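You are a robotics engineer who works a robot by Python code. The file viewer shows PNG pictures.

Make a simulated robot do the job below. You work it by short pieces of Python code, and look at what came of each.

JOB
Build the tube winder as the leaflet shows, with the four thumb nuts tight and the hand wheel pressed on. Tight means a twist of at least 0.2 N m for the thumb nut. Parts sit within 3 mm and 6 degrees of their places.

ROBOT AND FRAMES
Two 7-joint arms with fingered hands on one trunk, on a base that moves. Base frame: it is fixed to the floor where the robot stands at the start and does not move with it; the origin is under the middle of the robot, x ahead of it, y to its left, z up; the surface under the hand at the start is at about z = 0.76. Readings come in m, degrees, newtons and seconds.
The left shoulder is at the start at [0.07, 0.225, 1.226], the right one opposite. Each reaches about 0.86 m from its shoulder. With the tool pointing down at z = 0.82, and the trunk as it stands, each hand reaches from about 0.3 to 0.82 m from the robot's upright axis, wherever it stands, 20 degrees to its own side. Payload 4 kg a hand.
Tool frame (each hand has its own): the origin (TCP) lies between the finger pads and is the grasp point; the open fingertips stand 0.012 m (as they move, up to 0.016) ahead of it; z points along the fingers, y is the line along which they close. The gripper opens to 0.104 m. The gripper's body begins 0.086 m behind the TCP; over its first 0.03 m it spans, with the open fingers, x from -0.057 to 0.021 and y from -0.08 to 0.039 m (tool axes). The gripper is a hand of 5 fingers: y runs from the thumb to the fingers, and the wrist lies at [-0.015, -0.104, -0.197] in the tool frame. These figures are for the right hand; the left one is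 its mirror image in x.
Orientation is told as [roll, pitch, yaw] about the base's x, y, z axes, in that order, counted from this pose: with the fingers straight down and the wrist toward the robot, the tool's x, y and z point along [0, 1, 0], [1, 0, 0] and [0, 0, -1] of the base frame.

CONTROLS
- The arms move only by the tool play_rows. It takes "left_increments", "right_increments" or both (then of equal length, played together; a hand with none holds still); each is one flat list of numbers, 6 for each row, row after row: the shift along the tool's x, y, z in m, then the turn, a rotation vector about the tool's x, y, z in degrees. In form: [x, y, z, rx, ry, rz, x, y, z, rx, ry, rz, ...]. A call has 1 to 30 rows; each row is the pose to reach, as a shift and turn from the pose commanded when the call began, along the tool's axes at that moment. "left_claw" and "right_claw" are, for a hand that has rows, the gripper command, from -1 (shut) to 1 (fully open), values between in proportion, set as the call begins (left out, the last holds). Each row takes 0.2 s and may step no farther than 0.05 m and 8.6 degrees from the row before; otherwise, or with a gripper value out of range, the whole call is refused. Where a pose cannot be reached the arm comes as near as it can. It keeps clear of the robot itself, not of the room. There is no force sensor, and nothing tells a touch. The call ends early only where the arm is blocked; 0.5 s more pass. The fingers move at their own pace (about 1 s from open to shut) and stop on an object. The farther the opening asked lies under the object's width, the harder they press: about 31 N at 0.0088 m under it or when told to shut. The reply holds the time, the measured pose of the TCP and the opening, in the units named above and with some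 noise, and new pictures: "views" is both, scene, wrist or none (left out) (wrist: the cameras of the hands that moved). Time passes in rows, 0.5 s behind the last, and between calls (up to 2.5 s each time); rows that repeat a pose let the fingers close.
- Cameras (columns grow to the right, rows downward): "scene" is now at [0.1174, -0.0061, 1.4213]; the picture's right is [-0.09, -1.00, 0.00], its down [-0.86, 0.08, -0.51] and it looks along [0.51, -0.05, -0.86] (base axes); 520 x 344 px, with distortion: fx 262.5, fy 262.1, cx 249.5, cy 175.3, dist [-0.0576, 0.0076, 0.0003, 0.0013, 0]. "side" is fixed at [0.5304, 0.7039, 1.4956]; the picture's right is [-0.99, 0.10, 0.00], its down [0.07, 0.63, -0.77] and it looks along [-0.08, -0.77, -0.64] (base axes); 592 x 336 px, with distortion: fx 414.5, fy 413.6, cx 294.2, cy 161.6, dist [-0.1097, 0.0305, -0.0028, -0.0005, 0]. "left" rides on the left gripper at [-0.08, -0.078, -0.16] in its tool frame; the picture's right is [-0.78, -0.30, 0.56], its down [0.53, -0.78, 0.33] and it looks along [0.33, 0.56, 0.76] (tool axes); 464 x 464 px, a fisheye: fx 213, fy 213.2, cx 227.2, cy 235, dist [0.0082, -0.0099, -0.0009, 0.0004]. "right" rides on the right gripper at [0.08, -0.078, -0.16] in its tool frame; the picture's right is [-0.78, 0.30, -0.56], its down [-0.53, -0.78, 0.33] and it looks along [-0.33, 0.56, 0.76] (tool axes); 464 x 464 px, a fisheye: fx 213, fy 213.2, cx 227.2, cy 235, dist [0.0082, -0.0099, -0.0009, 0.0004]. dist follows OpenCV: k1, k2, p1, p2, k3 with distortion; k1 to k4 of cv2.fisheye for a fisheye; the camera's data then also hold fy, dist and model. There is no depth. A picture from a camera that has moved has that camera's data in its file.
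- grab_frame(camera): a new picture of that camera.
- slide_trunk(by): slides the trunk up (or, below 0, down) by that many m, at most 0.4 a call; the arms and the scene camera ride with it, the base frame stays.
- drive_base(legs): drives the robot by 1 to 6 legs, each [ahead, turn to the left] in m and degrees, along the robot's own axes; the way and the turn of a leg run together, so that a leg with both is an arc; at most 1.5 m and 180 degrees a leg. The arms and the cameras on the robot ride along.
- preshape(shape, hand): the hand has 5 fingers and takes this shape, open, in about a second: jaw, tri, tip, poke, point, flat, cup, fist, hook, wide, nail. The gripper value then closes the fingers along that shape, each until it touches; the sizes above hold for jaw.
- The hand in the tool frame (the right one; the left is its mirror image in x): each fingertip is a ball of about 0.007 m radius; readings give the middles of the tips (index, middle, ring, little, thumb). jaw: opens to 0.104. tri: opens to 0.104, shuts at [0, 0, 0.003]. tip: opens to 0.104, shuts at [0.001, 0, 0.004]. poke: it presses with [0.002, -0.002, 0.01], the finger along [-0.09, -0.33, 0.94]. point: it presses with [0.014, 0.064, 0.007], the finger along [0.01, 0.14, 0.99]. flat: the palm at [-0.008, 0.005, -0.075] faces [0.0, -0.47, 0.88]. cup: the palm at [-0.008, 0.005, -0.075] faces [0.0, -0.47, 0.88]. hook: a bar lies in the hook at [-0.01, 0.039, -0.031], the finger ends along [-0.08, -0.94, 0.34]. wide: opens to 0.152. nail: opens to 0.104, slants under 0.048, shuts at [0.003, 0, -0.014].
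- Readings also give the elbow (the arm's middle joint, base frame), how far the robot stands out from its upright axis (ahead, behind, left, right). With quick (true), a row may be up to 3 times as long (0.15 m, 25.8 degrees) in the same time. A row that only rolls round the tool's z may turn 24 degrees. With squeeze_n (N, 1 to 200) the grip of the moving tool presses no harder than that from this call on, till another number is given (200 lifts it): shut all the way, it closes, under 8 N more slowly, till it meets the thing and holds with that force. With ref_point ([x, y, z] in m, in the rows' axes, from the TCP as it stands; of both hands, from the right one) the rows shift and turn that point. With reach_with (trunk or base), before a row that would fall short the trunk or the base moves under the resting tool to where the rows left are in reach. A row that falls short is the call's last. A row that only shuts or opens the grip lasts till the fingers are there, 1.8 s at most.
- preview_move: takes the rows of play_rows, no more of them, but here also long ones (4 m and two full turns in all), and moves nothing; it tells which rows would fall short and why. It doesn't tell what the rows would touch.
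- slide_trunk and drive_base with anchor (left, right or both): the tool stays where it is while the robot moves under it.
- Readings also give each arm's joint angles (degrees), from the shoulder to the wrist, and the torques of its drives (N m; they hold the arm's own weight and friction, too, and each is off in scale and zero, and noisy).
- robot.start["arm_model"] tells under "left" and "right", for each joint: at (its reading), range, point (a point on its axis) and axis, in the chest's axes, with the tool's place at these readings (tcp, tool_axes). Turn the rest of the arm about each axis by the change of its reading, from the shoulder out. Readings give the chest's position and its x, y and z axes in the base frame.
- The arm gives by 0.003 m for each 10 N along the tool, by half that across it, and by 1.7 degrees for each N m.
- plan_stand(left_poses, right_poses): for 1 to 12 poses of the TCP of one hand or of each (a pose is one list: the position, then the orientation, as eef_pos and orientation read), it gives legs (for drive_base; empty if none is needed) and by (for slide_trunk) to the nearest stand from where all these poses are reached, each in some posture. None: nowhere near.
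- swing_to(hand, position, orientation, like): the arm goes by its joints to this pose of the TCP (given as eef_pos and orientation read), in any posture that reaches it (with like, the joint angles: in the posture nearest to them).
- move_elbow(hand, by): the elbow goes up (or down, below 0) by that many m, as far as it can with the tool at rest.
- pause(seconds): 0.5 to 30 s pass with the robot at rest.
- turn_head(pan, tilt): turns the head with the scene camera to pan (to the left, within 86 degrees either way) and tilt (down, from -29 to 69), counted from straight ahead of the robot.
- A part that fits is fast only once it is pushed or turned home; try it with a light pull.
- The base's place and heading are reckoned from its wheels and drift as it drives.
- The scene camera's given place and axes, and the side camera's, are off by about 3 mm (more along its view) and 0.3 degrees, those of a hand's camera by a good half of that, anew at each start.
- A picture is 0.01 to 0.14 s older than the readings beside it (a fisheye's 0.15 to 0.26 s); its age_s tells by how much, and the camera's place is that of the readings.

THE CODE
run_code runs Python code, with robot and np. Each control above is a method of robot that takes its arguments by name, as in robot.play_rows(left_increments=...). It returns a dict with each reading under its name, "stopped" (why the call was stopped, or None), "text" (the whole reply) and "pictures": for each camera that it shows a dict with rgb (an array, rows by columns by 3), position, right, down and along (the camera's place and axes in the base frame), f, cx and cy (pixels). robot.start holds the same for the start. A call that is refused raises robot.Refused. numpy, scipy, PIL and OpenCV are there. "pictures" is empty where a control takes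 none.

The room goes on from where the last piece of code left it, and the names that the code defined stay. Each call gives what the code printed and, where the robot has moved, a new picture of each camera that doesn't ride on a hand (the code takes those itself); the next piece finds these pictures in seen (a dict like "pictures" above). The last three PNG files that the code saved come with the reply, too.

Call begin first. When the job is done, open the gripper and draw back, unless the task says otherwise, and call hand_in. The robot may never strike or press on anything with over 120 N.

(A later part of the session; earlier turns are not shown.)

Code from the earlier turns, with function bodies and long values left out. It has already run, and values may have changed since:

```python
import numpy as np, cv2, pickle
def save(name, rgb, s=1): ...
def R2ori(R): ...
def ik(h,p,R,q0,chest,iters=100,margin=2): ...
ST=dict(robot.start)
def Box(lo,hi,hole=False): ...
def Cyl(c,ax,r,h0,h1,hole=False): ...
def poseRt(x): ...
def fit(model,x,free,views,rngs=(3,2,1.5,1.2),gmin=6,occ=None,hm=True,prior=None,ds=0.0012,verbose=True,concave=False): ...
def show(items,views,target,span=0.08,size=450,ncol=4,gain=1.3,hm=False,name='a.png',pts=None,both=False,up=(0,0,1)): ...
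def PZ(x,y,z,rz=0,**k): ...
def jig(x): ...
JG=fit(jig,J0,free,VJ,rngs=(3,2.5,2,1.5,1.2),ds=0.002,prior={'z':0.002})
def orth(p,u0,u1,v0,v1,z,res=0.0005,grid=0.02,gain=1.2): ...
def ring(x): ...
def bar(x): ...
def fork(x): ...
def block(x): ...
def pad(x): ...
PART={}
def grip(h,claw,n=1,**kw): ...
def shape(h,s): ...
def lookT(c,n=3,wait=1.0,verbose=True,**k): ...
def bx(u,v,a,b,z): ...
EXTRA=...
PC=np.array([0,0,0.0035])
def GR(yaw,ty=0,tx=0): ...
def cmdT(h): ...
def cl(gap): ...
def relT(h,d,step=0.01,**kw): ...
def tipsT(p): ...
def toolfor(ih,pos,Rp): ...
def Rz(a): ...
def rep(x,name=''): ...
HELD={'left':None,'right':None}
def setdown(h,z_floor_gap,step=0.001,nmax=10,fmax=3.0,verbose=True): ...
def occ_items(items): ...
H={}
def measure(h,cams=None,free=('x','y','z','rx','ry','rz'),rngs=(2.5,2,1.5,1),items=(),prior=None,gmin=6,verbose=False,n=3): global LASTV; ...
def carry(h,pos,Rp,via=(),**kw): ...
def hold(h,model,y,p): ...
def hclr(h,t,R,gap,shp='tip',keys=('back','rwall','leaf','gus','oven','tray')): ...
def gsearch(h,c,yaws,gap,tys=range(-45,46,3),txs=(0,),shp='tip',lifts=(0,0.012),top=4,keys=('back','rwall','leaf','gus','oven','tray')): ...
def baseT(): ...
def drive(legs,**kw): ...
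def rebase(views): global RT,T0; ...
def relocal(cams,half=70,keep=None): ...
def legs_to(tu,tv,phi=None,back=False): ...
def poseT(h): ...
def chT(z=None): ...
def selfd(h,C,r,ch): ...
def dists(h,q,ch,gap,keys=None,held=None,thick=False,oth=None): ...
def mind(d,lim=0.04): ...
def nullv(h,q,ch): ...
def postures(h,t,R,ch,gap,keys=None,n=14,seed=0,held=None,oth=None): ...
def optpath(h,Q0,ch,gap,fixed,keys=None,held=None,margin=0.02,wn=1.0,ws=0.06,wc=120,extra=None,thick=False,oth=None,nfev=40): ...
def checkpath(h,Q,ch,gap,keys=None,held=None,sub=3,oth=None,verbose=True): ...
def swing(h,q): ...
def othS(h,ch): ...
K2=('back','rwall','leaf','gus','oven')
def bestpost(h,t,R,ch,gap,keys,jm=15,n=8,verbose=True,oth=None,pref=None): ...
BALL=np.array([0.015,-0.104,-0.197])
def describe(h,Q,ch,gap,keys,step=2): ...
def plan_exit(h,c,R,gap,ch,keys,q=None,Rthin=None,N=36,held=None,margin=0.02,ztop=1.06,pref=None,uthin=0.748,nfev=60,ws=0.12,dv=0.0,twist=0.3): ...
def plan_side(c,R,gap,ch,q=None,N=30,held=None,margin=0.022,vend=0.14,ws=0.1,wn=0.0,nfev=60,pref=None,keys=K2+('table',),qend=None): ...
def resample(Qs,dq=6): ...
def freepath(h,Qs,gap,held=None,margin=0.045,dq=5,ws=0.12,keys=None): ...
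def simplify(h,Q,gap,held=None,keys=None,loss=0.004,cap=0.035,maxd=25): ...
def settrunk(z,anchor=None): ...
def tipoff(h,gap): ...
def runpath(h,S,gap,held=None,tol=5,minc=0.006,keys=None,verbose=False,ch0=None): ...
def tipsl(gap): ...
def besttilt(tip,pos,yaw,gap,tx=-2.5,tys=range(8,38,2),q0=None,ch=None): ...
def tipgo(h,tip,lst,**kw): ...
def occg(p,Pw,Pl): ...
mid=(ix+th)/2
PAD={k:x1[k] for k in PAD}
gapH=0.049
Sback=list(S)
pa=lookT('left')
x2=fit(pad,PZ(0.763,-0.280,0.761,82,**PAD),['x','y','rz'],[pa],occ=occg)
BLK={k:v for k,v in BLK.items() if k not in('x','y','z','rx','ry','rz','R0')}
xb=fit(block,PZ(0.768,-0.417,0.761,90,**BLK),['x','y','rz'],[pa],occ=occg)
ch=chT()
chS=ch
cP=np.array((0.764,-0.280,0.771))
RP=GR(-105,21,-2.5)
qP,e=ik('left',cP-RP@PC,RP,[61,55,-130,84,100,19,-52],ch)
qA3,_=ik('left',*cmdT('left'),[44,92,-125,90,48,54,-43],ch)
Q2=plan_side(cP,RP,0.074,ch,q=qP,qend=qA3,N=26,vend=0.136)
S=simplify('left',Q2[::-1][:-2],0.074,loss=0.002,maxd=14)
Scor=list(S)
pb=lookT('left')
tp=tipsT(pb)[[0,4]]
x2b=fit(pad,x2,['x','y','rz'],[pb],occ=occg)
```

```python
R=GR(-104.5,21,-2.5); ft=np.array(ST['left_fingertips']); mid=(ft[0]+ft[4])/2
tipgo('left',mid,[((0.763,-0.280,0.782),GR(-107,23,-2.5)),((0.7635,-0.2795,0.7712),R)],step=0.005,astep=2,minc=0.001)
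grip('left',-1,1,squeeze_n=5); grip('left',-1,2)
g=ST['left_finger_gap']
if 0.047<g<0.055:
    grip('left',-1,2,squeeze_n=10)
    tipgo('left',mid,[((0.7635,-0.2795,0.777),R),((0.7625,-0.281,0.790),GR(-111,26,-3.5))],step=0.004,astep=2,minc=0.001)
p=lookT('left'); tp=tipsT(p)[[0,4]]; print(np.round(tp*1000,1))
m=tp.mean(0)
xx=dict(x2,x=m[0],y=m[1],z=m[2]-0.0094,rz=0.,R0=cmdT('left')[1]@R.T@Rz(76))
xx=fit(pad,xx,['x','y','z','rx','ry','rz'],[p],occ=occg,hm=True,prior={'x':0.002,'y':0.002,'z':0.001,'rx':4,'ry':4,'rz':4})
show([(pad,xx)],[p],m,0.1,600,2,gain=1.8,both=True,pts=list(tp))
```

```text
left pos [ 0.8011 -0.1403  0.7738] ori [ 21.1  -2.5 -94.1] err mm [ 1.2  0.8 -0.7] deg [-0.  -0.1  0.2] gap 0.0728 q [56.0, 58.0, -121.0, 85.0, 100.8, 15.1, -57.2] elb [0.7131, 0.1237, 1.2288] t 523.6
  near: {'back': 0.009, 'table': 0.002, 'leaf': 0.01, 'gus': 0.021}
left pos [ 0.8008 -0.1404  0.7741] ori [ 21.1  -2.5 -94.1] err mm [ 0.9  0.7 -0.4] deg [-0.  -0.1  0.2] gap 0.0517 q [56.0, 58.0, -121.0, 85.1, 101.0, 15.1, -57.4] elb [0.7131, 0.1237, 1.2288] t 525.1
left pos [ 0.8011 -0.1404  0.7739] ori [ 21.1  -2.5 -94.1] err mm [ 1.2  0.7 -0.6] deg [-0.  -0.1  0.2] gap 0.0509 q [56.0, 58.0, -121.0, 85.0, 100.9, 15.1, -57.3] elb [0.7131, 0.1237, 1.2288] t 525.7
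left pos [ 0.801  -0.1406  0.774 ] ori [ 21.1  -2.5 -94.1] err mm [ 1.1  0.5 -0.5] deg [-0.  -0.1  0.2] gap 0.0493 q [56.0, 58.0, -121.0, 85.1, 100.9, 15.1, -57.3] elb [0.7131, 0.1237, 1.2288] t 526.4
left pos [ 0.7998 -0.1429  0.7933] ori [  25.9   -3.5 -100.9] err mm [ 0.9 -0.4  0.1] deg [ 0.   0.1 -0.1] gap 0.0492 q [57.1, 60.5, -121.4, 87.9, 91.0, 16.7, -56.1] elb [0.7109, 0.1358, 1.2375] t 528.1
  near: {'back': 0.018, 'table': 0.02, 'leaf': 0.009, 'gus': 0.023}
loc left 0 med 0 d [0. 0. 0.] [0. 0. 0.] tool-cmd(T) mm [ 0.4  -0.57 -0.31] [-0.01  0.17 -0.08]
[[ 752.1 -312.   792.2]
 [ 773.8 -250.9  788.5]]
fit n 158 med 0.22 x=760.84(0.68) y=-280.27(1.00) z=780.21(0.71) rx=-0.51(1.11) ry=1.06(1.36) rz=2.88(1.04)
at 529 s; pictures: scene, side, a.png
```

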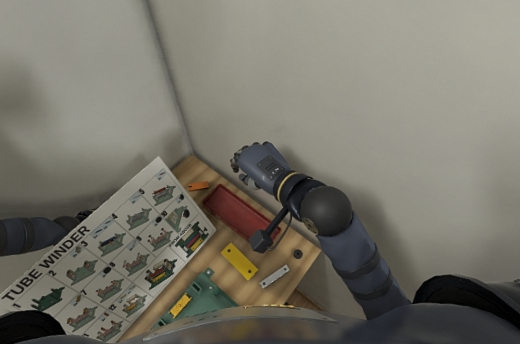

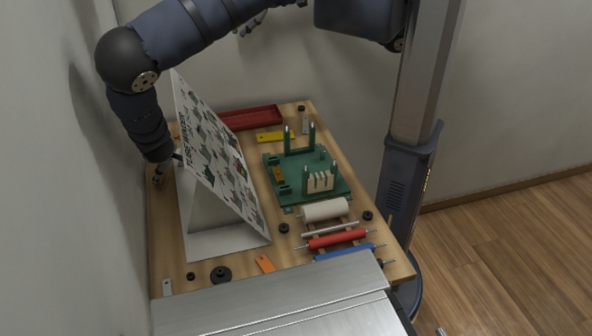

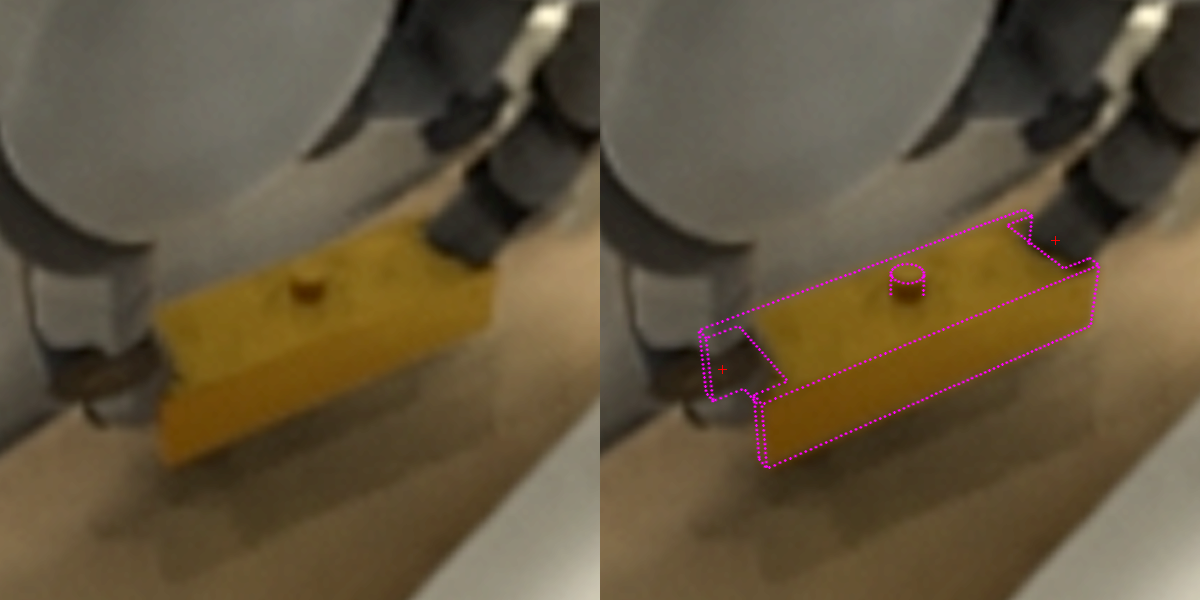

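```python
hold('left',pad,xx,p); ih=H['left'][2]
runpath('left',Scor[::-1]+[qA3],gapH,held=HELD['left'],verbose=True,ch0=chS)
ch=chT(); chS2=ch; tgP=(0.492,-0.343,0.761)
t,Rt=toolfor(ih,np.array(tgP)+[0,0,0.05],Rz(90)); print(np.round(R2ori(Rt)))
qT,e=ik('left',t,Rt,[18,40,-95,110,149,55,-125],ch,margin=10); print(np.round(qT),e,mind(dists('left',qT,ch,gapH,oth=othS('left',ch))))
q0=np.array(ST['left_joint angles'])
Q,c=freepath('left',[q0]+Sback[1:-1]+[qT],gapH,held=HELD['left'],margin=0.04)
S=simplify('left',Q,gapH,held=HELD['left']); describe('left',S,ch,gapH,None,1)
```

```text
dt 0.9 chest 1.3462 elbow mm 14 err [ 0.7 -0.3 -0.5] {'back': 19, 'leaf': 12, 'gus': 25}
  dt 0.9 chest 1.3452 elbow mm 8 err [-0.   1.2  0.4] {'back': 21, 'leaf': 15, 'gus': 25}
  dt 0.9 chest 1.3456 elbow mm 11 err [ 0.8 -0.4 -0.3] {'leaf': 16, 'gus': 19}
  dt 0.9 chest 1.3456 elbow mm 10 err [-0.3  0.6 -0.6] {'leaf': 18, 'gus': 15}
  dt 0.8 chest 1.3456 elbow mm 8 err [-0.4  0.4  1.2] {'back': 22, 'leaf': 18, 'gus': 14}
  dt 0.8 chest 1.3456 elbow mm 5 err [-0.7  0.6 -0.8] {'back': 19, 'leaf': 18, 'gus': 16}
  dt 0.8 chest 1.3468 elbow mm 7 err [-0.7 -0.5 -0.8] {'back': 20, 'leaf': 22, 'gus': 19}
  dt 1.0 chest 1.3458 elbow mm 3 err [ 0.2 -0.2 -1.1] {'back': 25, 'gus': 20}
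  dt 1.1 chest 1.3458 elbow mm 3 err [ 0.1  0.2 -0.5] {'back': 24}
left at [ 0.755 -0.036  0.881] [  43.6   -8.2 -120.4] q [46.7, 89.3, -129.8, 88.1, 51.3, 56.4, -45.2] chest 1.3458 {'back': 24}
[ 22.  -2. -94.]
[  11.   41.  -81.  117.  154.   59. -139.] 0.0013519326600744638 {}
path clearance mm {'back': (24, 0), 'oven': (27, 5), 'leaf': (28, 8), 'gus': (35, 0), 'jig': (35, 15), 'rolls': (31, 8), 'pad1': (37, 17)}
0 [  47.   89. -130.   88.   51.   56.  -45.] [ 0.756 -0.038  0.88 ] [  44.   -8. -121.] ball [0.712 0.134 1.016] {}
1 [  33.   92. -130.   94.   70.   52.  -58.] [0.706 0.061 0.852] [  35.    3. -107.] ball [0.637 0.181 1.028] {}
2 [  26.   91. -131.  101.   78.   50.  -65.] [0.634 0.087 0.841] [  27.    7. -105.] ball [0.58  0.186 1.034] {}
3 [  19.   88. -131.  108.   84.   51.  -72.] [0.55  0.073 0.839] [  20.    6. -105.] ball [0.521 0.168 1.039] {}
4 [  17.   85. -129.  112.   86.   51.  -76.] [0.522 0.039 0.84 ] [  18.    3. -104.] ball [0.5   0.143 1.037] {}
5 [  16.   80. -124.  117.   93.   53.  -83.] [ 0.51  -0.035  0.838] [  20.   -3. -103.] ball [0.484 0.087 1.024] {}
6 [  15.   69. -112.  121.  108.   54.  -98.] [ 0.508 -0.159  0.836] [  24.   -9. -101.] ball [ 0.467 -0.018  1.004] {}
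7 [  14.   56.  -97.  121.  128.   56. -116.] [ 0.51  -0.269  0.836] [ 27.  -9. -97.] ball [ 0.452 -0.128  0.999] {}
8 [  12.   46.  -86.  119.  145.   58. -131.] [ 0.504 -0.324  0.828] [ 25.  -5. -94.] ball [ 0.445 -0.198  1.004] {}
9 [  11.   41.  -81.  117.  154.   59. -139.] [ 0.494 -0.344  0.823] [ 22.  -2. -94.] ball [ 0.441 -0.229  1.008] {}
at 537 s; pictures: scene, side
```

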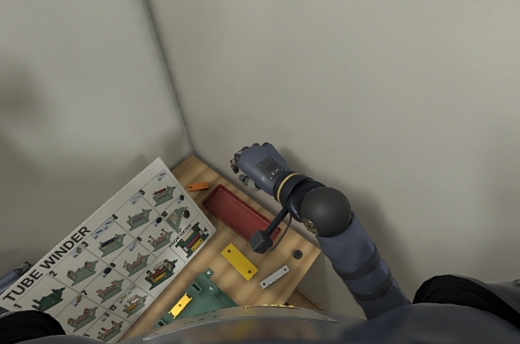

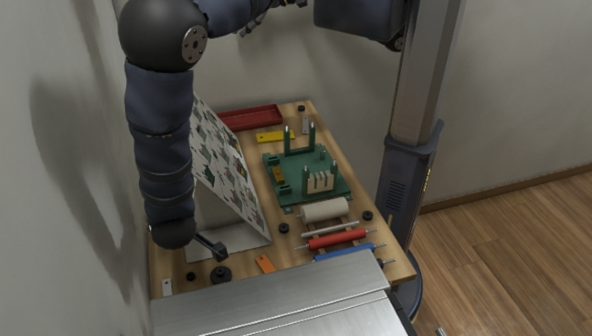

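```python
Sback2=list(S)
runpath('left',S,gapH,held=HELD['left'],verbose=False,ch0=chS2)
carry('left',np.array(tgP)+[0,0,0.018],Rz(90),step=0.01,minc=0.003)
y,vs,chg=measure('left',cams=['left'],verbose=True); rep(y); print(chg)
show([(pad,y),(jig,JG)],vs,np.array(tgP)+[0,0,0.018],0.18,600,2,gain=1.6,both=True)
```

```text
left at [ 0.494 -0.344  0.823] [ 21.8  -2.2 -93.5] q [12.4, 41.2, -82.5, 116.9, 154.4, 59.0, -137.6] chest 1.3459 {}
left pos [ 0.5476 -0.2515  0.7919] ori [ 21.8  -2.1 -83.1] err mm [0.6 0.8 0.4] deg [-0.1 -0.2  0.3] gap 0.0491 q [11.5, 39.5, -82.8, 110.5, 151.5, 55.0, -134.5] elb [0.5913, 0.1153, 1.0855] t 548.7
  near: {'table': 0.02, 'leaf': 0.034, 'gus': 0.038, 'jig': 0.019, 'held_jig': 0.016}
loc left 19 med 0.055 d [-0.28 -0.37  1.42] [-0.05 -0.08 -0.01] tool-cmd(T) mm [ 0.78 -1.11  0.71] [-0.17 -0.17  0.11]
fit n 190 med 0.32 x=492.27(0.85) y=-345.28(0.79) z=779.64(0.73) rx=1.60(1.12) ry=-1.42(0.96) rz=-0.41(1.13)
 at [ 492.27 -345.28  779.64] rpy [-1.59 -1.43 89.72]
0.0012553857837855425
at 550 s; pictures: scene, side, a.png
```

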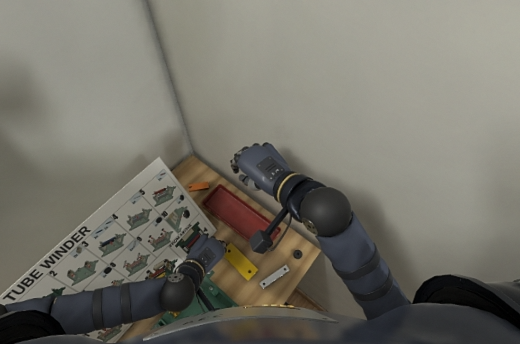

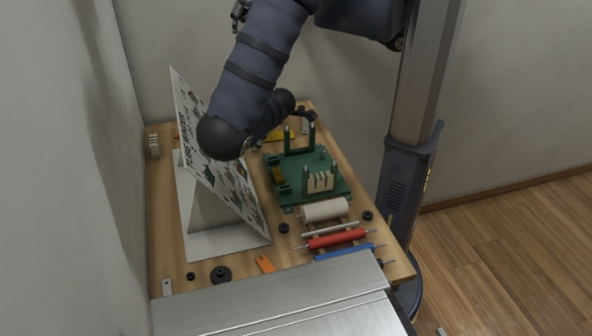

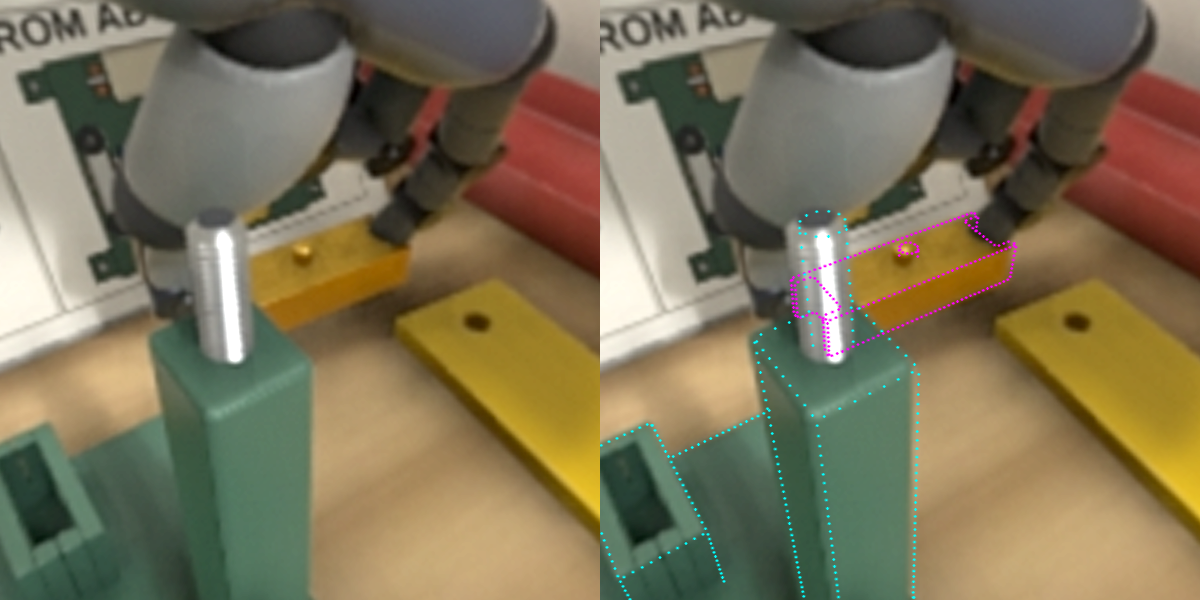

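```python
pstud=vs[0]
relT('left',[0,0.001,-0.015],step=0.005,minc=0.0)
hit=setdown('left',0,0.001,7,1.8); print(hit)
relT('left',[0,0,0.0003],minc=-0.004,quiet=True)
grip('left',cl(0.066),3); HELD['left']=None
relT('left',[0,0,0.04],step=0.005,minc=-0.004)
p=lookT('left')
x=fit(pad,PZ(0.492,-0.344,0.761,89.7,**PAD),['x','y','rz'],[p],occ=occ_items([(jig,JG)])); PART['pad2']=(pad,x)
EXTRA['pad2']=[bx(x['x'],x['y'],0.011,0.033,0.779)]
show([(pad,x)],[p],poseRt(x)[1],0.12,500,2,gain=1.5,both=True); save('b.png',p['rgb'],2); pstud2=p
```

```text
left pos [ 0.5467 -0.2511  0.7756] ori [ 21.8  -2.1 -83.1] err mm [-0.1  0.2 -0.9] deg [-0.1 -0.2  0.3] gap 0.0491 q [10.9, 38.4, -83.0, 107.2, 149.8, 53.1, -132.9] elb [0.5882, 0.1182, 1.0802] t 550.9
  near: {'table': 0.004, 'leaf': 0.03, 'gus': 0.032, 'jig': 0.009, 'held_table': 0.001}
  z 0.7755 F [-0.6 -0.5 -2.3]
True
left pos [ 0.5457 -0.2517  0.7748] ori [ 21.8  -2.1 -83.1] err mm [-1.1 -0.4 -1. ] deg [-0.1 -0.2  0.3] gap 0.0669 q [10.9, 38.3, -82.9, 107.0, 149.8, 52.9, -132.8] elb [0.5895, 0.1149, 1.0821] t 554.9
left pos [ 0.5464 -0.2515  0.8153] ori [ 21.8  -2.1 -83.1] err mm [-0.4 -0.2 -0.5] deg [-0.1 -0.2  0.3] gap 0.0669 q [12.4, 40.9, -83.0, 115.5, 153.7, 58.2, -136.7] elb [0.5979, 0.1212, 1.0915] t 556.8
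  near: {'jig': 0.034}
loc left 30 med 0.061 d [ 0.37 -0.8  -0.52] [-0.01 -0.05 -0.01] tool-cmd(T) mm [-0.61 -1.74  0.28] [-0.17 -0.17  0.21]
fit n 228 med 0.28 x=494.13(0.15) y=-344.89(0.25) rz=87.17(0.52)
at 558 s; pictures: scene, side, a.png, b.png
```

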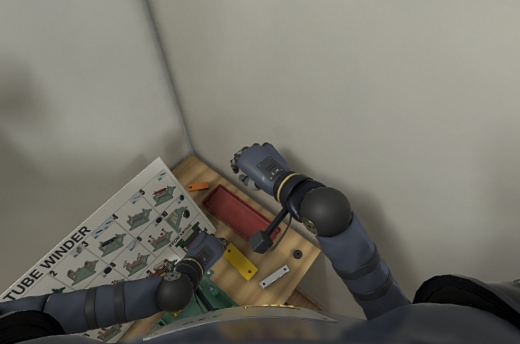

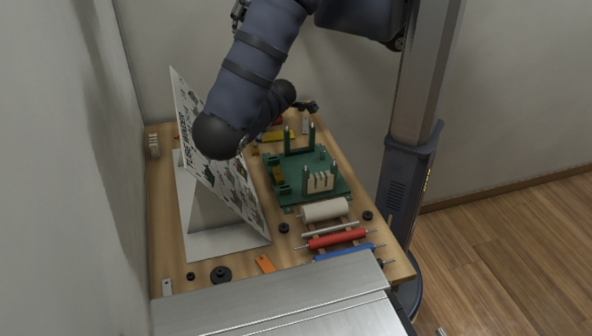

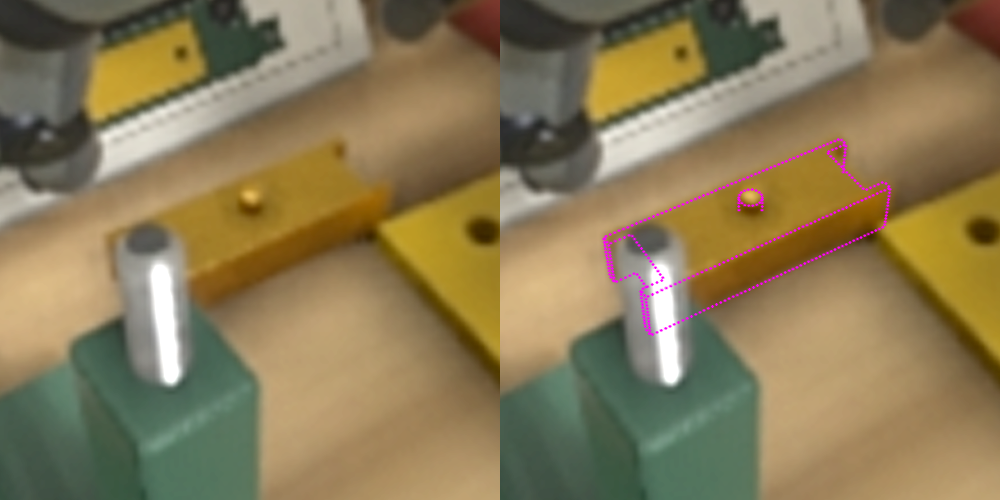

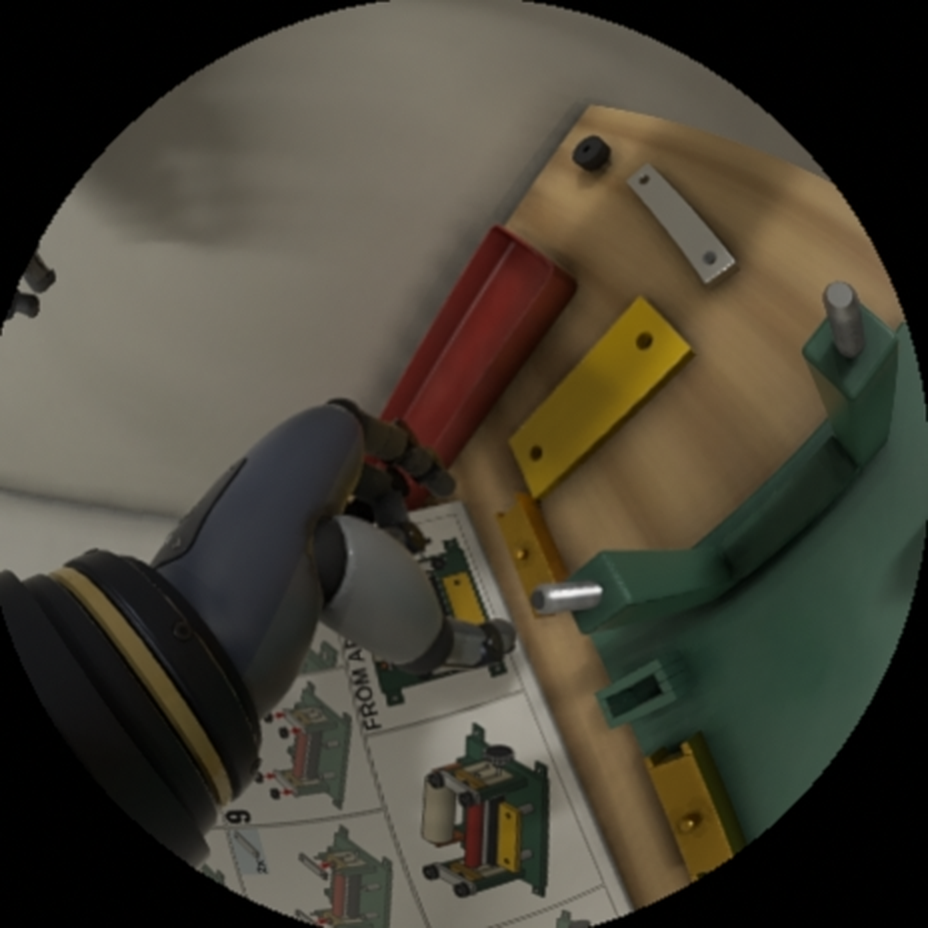

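```python
save('b.png',orth(p,0.25,0.52,-0.56,-0.30,0.766,res=0.0004))
print(PART['bar1'][1])
xb2=dict(PART['bar1'][1]); xb2.update(x=0.322,y=-0.418,rz=84.)
xb2=fit(bar,xb2,['x','y','rz'],[p,pstud],rngs=(5,3,2,1.2))
xpl=PZ(0.419,-0.385,0.761,-5,a=0.052,b=0.018,h=0.004,d=0.042,ri=0.0035)
def plate(x): return [Box([-x['a'],-x['b'],0],[x['a'],x['b'],x['h']])]+[Cyl([s*x['d'],x['e'],0],2,x['ri'],0,x['h'],True) for s in(-1,1)]
xpl['e']=0.0001
xpl=fit(plate,xpl,['x','y','rz','a','b','h','d','ri'],[p,pstud],rngs=(5,3,2,1.5,1.2))
xn4=fit(ring,PZ(0.30,-0.51,0.761,r=0.0125,h=0.010,ri=0.003),['x','y'],[p,pstud],rngs=(5,3,2,1.2))
show([(bar,xb2),(plate,xpl),(ring,xn4)],[p,pstud],[0.37,-0.42,0.765],0.24,650,2,gain=1.4)
```

```text
{'x': np.float64(0.7663145692366199), 'y': np.float64(0.08789049808088056), 'z': 0.761, 'rx': 0.0, 'ry': 0.0, 'rz': np.float64(90.89677931432354), 'a': np.float64(0.046016707009990644), 'b': np.float64(0.009646857395621097), 'h': np.float64(0.0055509529006888365), 'd': np.float64(0.036324742138511786), 'ri': np.float64(0.0031278116437185575)}
fit n 475 med 0.47 x=316.55(0.09) y=-418.87(0.14) rz=72.23(0.15)
fit n 775 med 0.22 x=418.30(0.21) y=-392.05(0.14) rz=-4.53(0.10) a=53.51(0.21) b=22.03(0.09) h=0.95(0.16) d=43.91(0.26) ri=0.83(0.26)
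fit n 261 med 0.19 x=300.62(0.15) y=-514.93(0.23)
at 558 s; pictures: b.png, a.png
```

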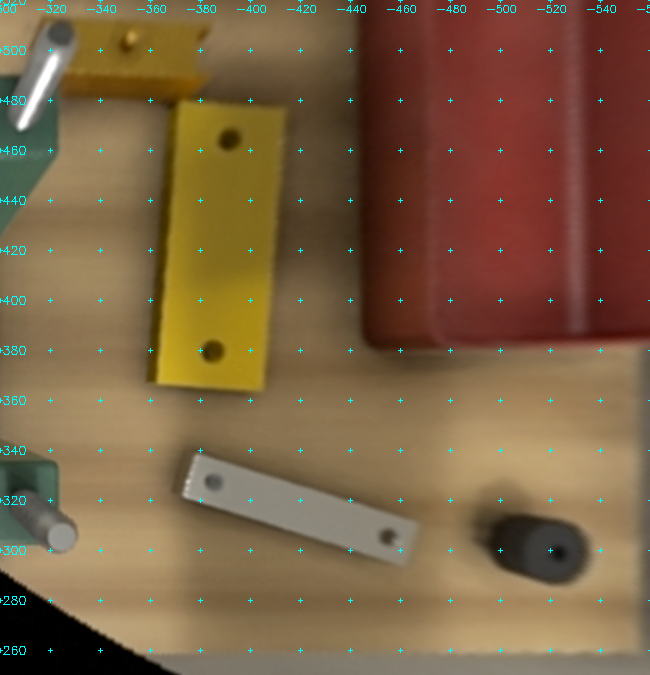

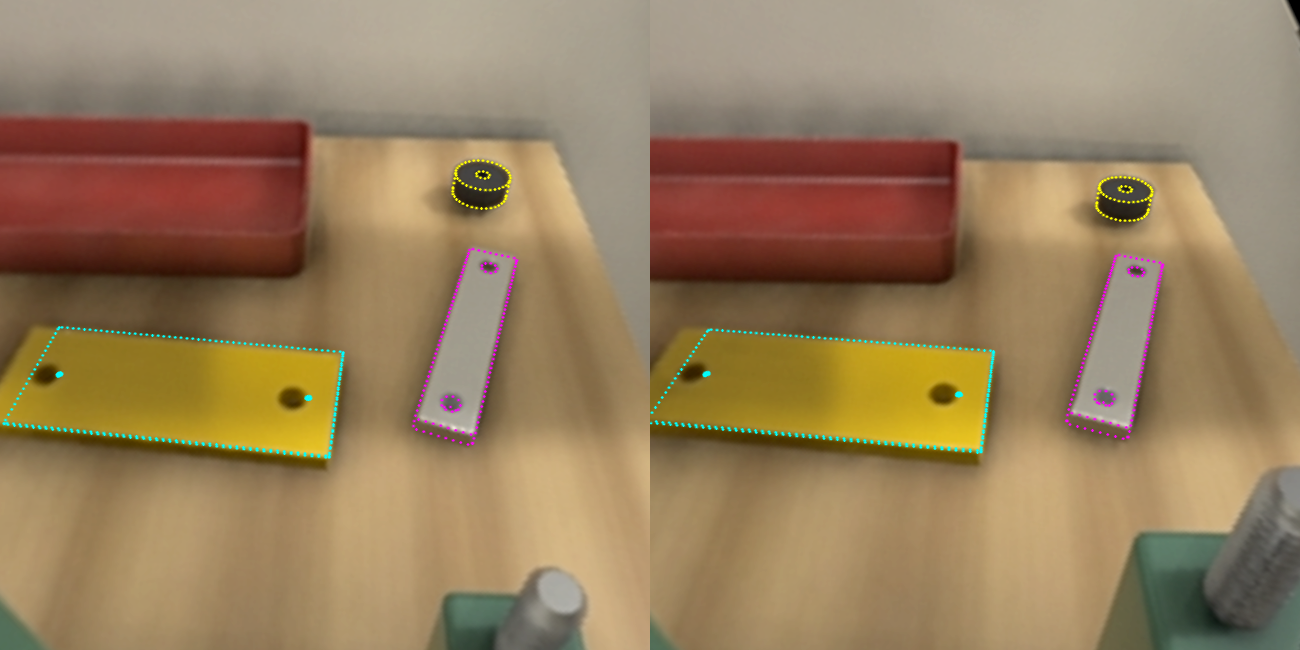

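```python
xpl=PZ(0.4218,-0.3885,0.761,-4.5,a=0.0568,b=0.0212,h=0.0045,d=0.0425,ri=0.0042,e=0.0001)
xpl=fit(plate,xpl,['x','y','rz','a','b','h','d','ri','e'],[p,pstud],rngs=(2,1.5,1.2))
xx=fit(pad,PART['pad2'][1],['x','y','z','rx','ry','rz'],[p],occ=occ_items([(jig,JG)]),prior={'z':0.002})
PART['plate']=(plate,xpl); PART['bar2']=(bar,xb2); PART['nut4']=(ring,xn4)
show([(plate,xpl),(pad,xx)],[p],[0.455,-0.375,0.765],0.14,650,2,gain=1.4,both=True)
```

```text
fit n 900 med 0.14 x=421.07(0.10) y=-386.62(0.14) rz=-4.66(0.09) a=56.03(0.11) b=21.15(0.08) h=6.93(0.17) d=41.97(0.17) ri=4.34(0.12) e=0.04(0.18)
fit n 226 med 0.21 x=494.15(0.97) y=-344.67(0.60) z=761.42(1.10) rx=-2.25(1.49) ry=0.09(1.24) rz=86.11(1.14)
at 558 s; pictures: a.png
```

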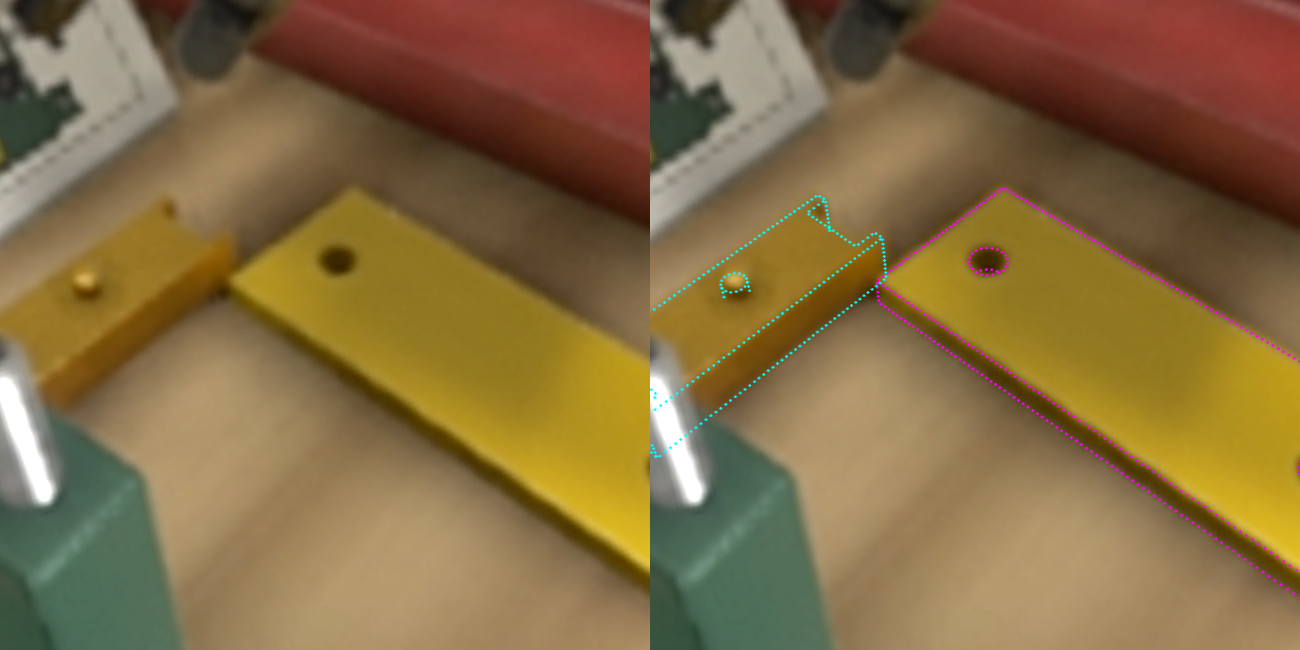

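```python
EXTRA['plate']=[bx(0.421,-0.3866,0.057,0.026,0.767)]
KB=('back','rwall','leaf','gus','tray')
cB=np.array([xb['x'],xb['y'],0.797])
o=gsearch('right',cB,[80,87,94],0.078,range(-54,-20,3),(0,4,8),keys=KB,top=6)
def chAt(phi,z,du=0): 
    u,v,_=baseT(); return np.array([u+du,v,z]),Rz(phi)
R=GR(87,-39,4)
for phi in (-45.5,-20,0):
  for z in (1.25,1.32):
    print(phi,z,end=' '); bestpost('right',cB-R@PC,R,chAt(phi,z),0.078,KB,n=4)
```

```text
right 24.8 87 -45 4 {'back': 25, 'leaf': 29, 'gus': 30} [ 0.634 -0.498  0.956]
   right 24.8 87 -48 4 {'back': 25, 'leaf': 27, 'gus': 28} [ 0.626 -0.498  0.949]
   right 24.8 87 -51 4 {'back': 25, 'leaf': 26, 'gus': 27} [ 0.619 -0.498  0.942]
   right 24.7 87 -54 4 {'back': 25, 'leaf': 25, 'gus': 26, 'tray': 26} [ 0.612 -0.499  0.934]
   right 24.7 94 -45 8 {'back': 25, 'rwall': 26, 'gus': 29} [ 0.645 -0.503  0.962]
   right 24.6 94 -42 8 {'back': 25, 'rwall': 28} [ 0.653 -0.501  0.969]
-45.5 1.25 none
-45.5 1.32 none
-20 1.25 [  22.    2.  -18.   77.   46.  -65. -111.] {'back': 19, 'rwall': 30, 'leaf': 35, 'gus': 33} arm {'rwall': 30} [ 0.341 -0.48   0.951]
-20 1.32 [  23.    2.  -20.   63. -128.   55.   59.] {'back': 19, 'rwall': 31, 'leaf': 35, 'gus': 33} arm {'rwall': 31} [ 0.345 -0.48   1.023]
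0 1.25 [   8.   -2.   16.   95.   38.  -78. -119.] {'back': 19, 'rwall': 31, 'leaf': 35, 'gus': 33, 'self': 35} arm {'self': 35} [ 0.356 -0.411  0.926]
0 1.32 [   8.   -3.   18.   82.   41.  -69. -128.] {'back': 19, 'rwall': 31, 'leaf': 35, 'gus': 33, 'self': 35} arm {'self': 35} [ 0.354 -0.409  0.996]
at 558 s; pictures: none, as the robot has not moved
```

```python
print(PART['fork1'][1])
KF=('back','rwall','leaf','gus','tray','jig')
cF=np.array([0.684,-0.489,0.7655]); NP=np.array([0,0,-0.014])
out=[]
for s in (-0.015,0,0.008):
  for ty in range(-30,12,3):
    for tx in (0,):
      R=GR(-42,ty,tx); t=cF+s*np.array([0.669,0.743,0])-R@NP; d=hclr('left',t,R,0.034,'nail',KF); out.append((min(d.values()),s,ty,{k:round(v*1000) for k,v in d.items() if v<0.035},np.round(t+R@BALL,3)))
out.sort(key=lambda o:-o[0])
for o in out[:6]: print(o[1:])
ch=chT()
for o in out[:2]:
    R=GR(-42,o[2],0); t=cF+o[1]*np.array([0.669,0.743,0])-R@NP
    bestpost('left',t,R,ch,0.034,KF,n=5,oth=othS('left',ch),pref=np.array(ST['left_joint angles']))
print('stage')
for yaw in (45,60,75,90):
    R=GR(yaw,out[0][2],0); t=np.array([0.385,-0.383,0.771])-R@NP
    print(yaw,end=' '); bestpost('left',t,R,ch,0.024,KF,n=6,oth=othS('left',ch),pref=np.array(ST['left_joint angles']))
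```

```text
{'x': np.float64(0.555350543947066), 'y': np.float64(0.06777236521591515), 'z': 0.761, 'rx': 0.0, 'ry': 0.0, 'rz': np.float64(-74.00467728298194), 'a': 0.03274013757249338, 'b': 0.011972578438949893, 'h': 0.006847304385394081, 'nd': 0.010526422267426491, 'nw': 0.0033969673069369883}
(0, 9, {'rwall': 24, 'leaf': -3, 'tray': 5}, array([ 0.597, -0.43 ,  0.949]))
(-0.015, 3, {'rwall': 14, 'leaf': -3, 'tray': -3}, array([ 0.6  , -0.427,  0.949]))
(-0.015, 6, {'rwall': 14, 'leaf': 3, 'tray': -3}, array([ 0.594, -0.434,  0.949]))
(-0.015, 9, {'rwall': 13, 'leaf': 9, 'tray': -4}, array([ 0.587, -0.441,  0.949]))
(0, 6, {'rwall': 25, 'leaf': -8, 'tray': 6}, array([ 0.604, -0.423,  0.949]))
(0.008, 9, {'rwall': 30, 'leaf': -9, 'tray': 10}, array([ 0.603, -0.424,  0.949]))
[ 11.  -4. -17.  68. -27. -49.  30.] {'rwall': 30, 'leaf': -3, 'gus': 38, 'tray': 13, 'self': 22} arm {'leaf': 21, 'gus': 38, 'self': 22} [ 0.461 -0.161  1.027]
[ 11.  -3. -17.  68. -20. -47.  29.] {'rwall': 24, 'leaf': -3, 'gus': 35, 'tray': 5, 'self': 23} arm {'leaf': 19, 'gus': 35, 'self': 23} [ 0.462 -0.159  1.026]
stage
45 none
60 none
75 none
90 [  44.   -2. -106.   64.   78.  -89. -151.] {'tray': 16, 'arm': 36} arm {'arm': 36} [ 0.558 -0.269  1.107]
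at 558 s; pictures: none, as the robot has not moved
```

```python
for shp,pp,zc in (('nail',NP,0.7655),('tip',PC,0.7685)):
  out=[]; cF[2]=zc
  for s in (-0.008,0,0.008,0.016):
    for ty in range(6,40,3):
      R=GR(-42,ty,0); t=cF+s*np.array([0.669,0.743,0])-R@pp; d=hclr('left',t,R,0.034,shp,KF); out.append((min(d.values()),s,ty,{k:round(v*1000) for k,v in d.items() if v<0.035},np.round(t+R@BALL,3)))
  out.sort(key=lambda o:-o[0])
  for o in out[:6]: print(shp,o[1:])
  o=out[0]; R=GR(-42,o[2],0); t=cF+o[1]*np.array([0.669,0.743,0])-R@pp
  bestpost('left',t,R,ch,0.034,KF,n=5,oth=othS('left',ch),pref=np.array(ST['left_joint angles']))
```

```text
nail (0.016, 24, {'rwall': 24, 'leaf': 15, 'tray': 9}, array([ 0.577, -0.453,  0.939]))
nail (0.016, 21, {'rwall': 28, 'leaf': 9, 'tray': 11}, array([ 0.583, -0.446,  0.942]))
nail (0.016, 27, {'rwall': 20, 'leaf': 21, 'tray': 8}, array([ 0.571, -0.459,  0.935]))
nail (0.008, 18, {'rwall': 27, 'leaf': 9, 'tray': 7}, array([ 0.584, -0.445,  0.944]))
nail (0.016, 30, {'rwall': 16, 'leaf': 26, 'tray': 6}, array([ 0.565, -0.466,  0.931]))
nail (0.008, 21, {'rwall': 22, 'leaf': 15, 'tray': 6}, array([ 0.578, -0.452,  0.942]))
[  16.   -0.  -31.   62.  144.   59. -139.] {'rwall': 24, 'leaf': 15, 'tray': 16, 'self': 31} arm {'leaf': 30, 'self': 31} [ 0.49  -0.169  1.033]
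tip (0.016, 24, {'rwall': 18, 'leaf': 22, 'tray': 21}, array([ 0.572, -0.458,  0.958]))
tip (0.008, 21, {'rwall': 17, 'leaf': 23, 'tray': 17}, array([ 0.573, -0.456,  0.961]))
tip (0.008, 18, {'rwall': 23, 'leaf': 16, 'tray': 19}, array([ 0.58 , -0.449,  0.964]))
tip (0.016, 21, {'rwall': 23, 'leaf': 16, 'tray': 22}, array([ 0.579, -0.451,  0.961]))
tip (0, 15, {'rwall': 22, 'leaf': 17, 'tray': 15}, array([ 0.582, -0.447,  0.966]))
tip (0, 18, {'rwall': 17, 'leaf': 23, 'tray': 14}, array([ 0.575, -0.455,  0.964]))
[  16.    1.  -34.   66.  147.   64. -140.] {'rwall': 18, 'leaf': 22, 'tray': 21, 'self': 35} arm {'self': 35} [ 0.497 -0.166  1.034]
at 558 s; pictures: none, as the robot has not moved
```

```python
relT('left',[0,0,0.03],quiet=True)
shape('left','nail'); grip('left',cl(0.036),5)
print(ST['left_fingertips'])
ch=chT(); chS=ch; gapF=0.036
RF=GR(-42,22,0); cFp=np.array([0.684,-0.489,0.7655])+0.010*np.array([0.669,0.743,0])
qH,e=ik('left',cFp-RF@NP+[-0.004,-0.004,0.04],RF,[16,0,-31,62,144,59,-139],ch,margin=8); print(np.round(qH),e,mind(dists('left',qH,ch,gapF,oth=othS('left',ch))))
q0=np.array(ST['left_joint angles'])
qm,e=ik('left',np.array([0.56,-0.47,0.84]),GR(-60,18,0),(q0+qH)/2,ch,margin=8)
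Q,c=freepath('left',[q0,qm,qH],gapF,margin=0.03)
S=simplify('left',Q,gapF,maxd=15); describe('left',S,ch,gapF,None,1)
```

```text
left pos [ 0.5479 -0.2527  0.8445] ori [ 21.8  -2.1 -83.1] err mm [ 1.1 -1.4 -1.3] deg [-0.1 -0.2  0.3] gap 0.0355 q [12.9, 42.3, -81.8, 121.4, 156.5, 61.8, -139.9] elb [0.6061, 0.1257, 1.0956] t 562.2
[[-0.0019, 0.025, -0.0143], [0.0092, -0.004, -0.0468], [0.025, -0.0073, -0.0547], [0.036, -0.0082, -0.0621], [-0.0024, -0.0254, -0.0148]]
[  14.   -0.  -30.   72.  148.   65. -145.] 6.505656629967083e-05 {'rwall': 18, 'table': 37, 'leaf': 25, 'tray': 20, 'self': 32}
path clearance mm {'rwall': (18, 12), 'table': (37, 12), 'leaf': (21, 7), 'tray': (20, 12), 'self': (32, 12)}
0 [  13.   42.  -82.  121.  156.   62. -140.] [ 0.492 -0.345  0.845] [ 22.  -2. -93.] ball [ 0.44 -0.23  1.03] {}
1 [  12.   31.  -70.  111.  155.   63. -140.] [ 0.537 -0.424  0.848] [ 24.  -8. -83.] ball [ 0.455 -0.306  1.019] {}
2 [  11.   19.  -58.  100.  153.   65. -141.] [ 0.579 -0.476  0.848] [ 23. -10. -70.] ball [ 0.474 -0.371  1.015] {}
3 [  11.   11.  -46.   88.  151.   66. -142.] [ 0.645 -0.479  0.824] [ 24.  -6. -55.] ball [ 0.521 -0.413  0.998] {}
4 [  14.    3.  -34.   76.  148.   66. -144.] [ 0.686 -0.481  0.803] [ 23.  -2. -45.] ball [ 0.562 -0.448  0.987] {'leaf': 21}
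5 [  14.   -0.  -30.   72.  148.   65. -145.] [ 0.69  -0.482  0.793] [ 22.  -0. -42.] ball [ 0.572 -0.456  0.981] {'rwall': 18, 'tray': 20}
at 562 s; pictures: scene, side
```

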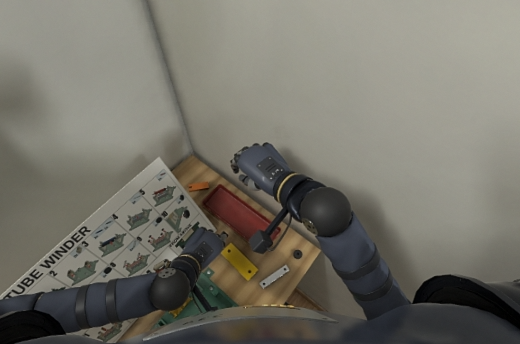

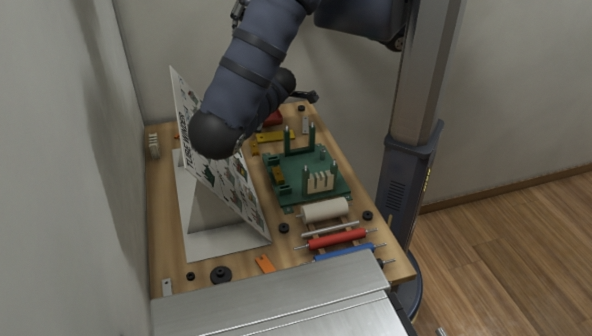

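```python
Sf=list(S)
runpath('left',S[:4],gapF,verbose=True,ch0=chS)
pa=lookT('left')
runpath('left',S[4:],gapF,verbose=True,ch0=chS)
pb=lookT('left')
FK={k:PART['fork1'][1][k] for k in('a','b','h','nd','nw')}
xf=fit(fork,PZ(0.684,-0.489,0.761,48,**FK),['x','y','rz'],[pa,pb],rngs=(5,3,2,1.2))
tp=tipsT(pb)[[0,4]]; print(np.round(tp*1000,1))
show([(fork,xf)],[pa,pb],[0.686,-0.487,0.775],0.13,500,2,gain=1.6,both=True,pts=list(tp)); save('b.png',pb['rgb'],2)
```

```text
dt 0.6 chest 1.3459 elbow mm 2 err [ 0.1 -0.5 -1.6] {}
  dt 1.0 chest 1.346 elbow mm 4 err [-0.4  0.  -0.4] {}
  dt 1.1 chest 1.3456 elbow mm 3 err [ 0.  -0.6  0.6] {'leaf': 25}
  dt 1.1 chest 1.3461 elbow mm 3 err [-0.1  0.3 -0.7] {'rwall': 23}
left at [ 0.645 -0.479  0.824] [ 23.6  -6.3 -55.5] q [11.5, 11.4, -46.6, 87.8, 150.8, 66.3, -140.9] chest 1.3461 {'rwall': 23, 'leaf': 26}
loc left 12 med 0.147 d [-1.56  0.24  1.34] [ 0.08  0.07 -0.  ] tool-cmd(T) mm [-0.01 -0.11 -0.11] [0.05 0.07 0.1 ]
  dt 1.1 chest 1.3462 elbow mm 1 err [ 0.2 -1.1 -0.3] {'rwall': 24, 'leaf': 22}
  dt 0.8 chest 1.3464 elbow mm 3 err [ 0.3 -0.5 -0.8] {'rwall': 16, 'tray': 20}
left at [ 0.69  -0.482  0.793] [ 22.  -0. -42.] q [14.7, -0.2, -30.4, 71.5, 148.0, 65.4, -144.2] chest 1.3464 {'rwall': 16, 'leaf': 27, 'tray': 20}
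loc left 0 med 0 d [0. 0. 0.] [0. 0. 0.] tool-cmd(T) mm [-0.56 -0.29 -0.47] [0.29 0.18 0.13]
fit n 447 med 0.16 x=684.36(0.13) y=-484.54(0.13) rz=50.33(0.25)
[[ 703.5 -504.   804.5]
 [ 665.6 -470.8  805. ]]
at 570 s; pictures: scene, side, a.png, b.png
```

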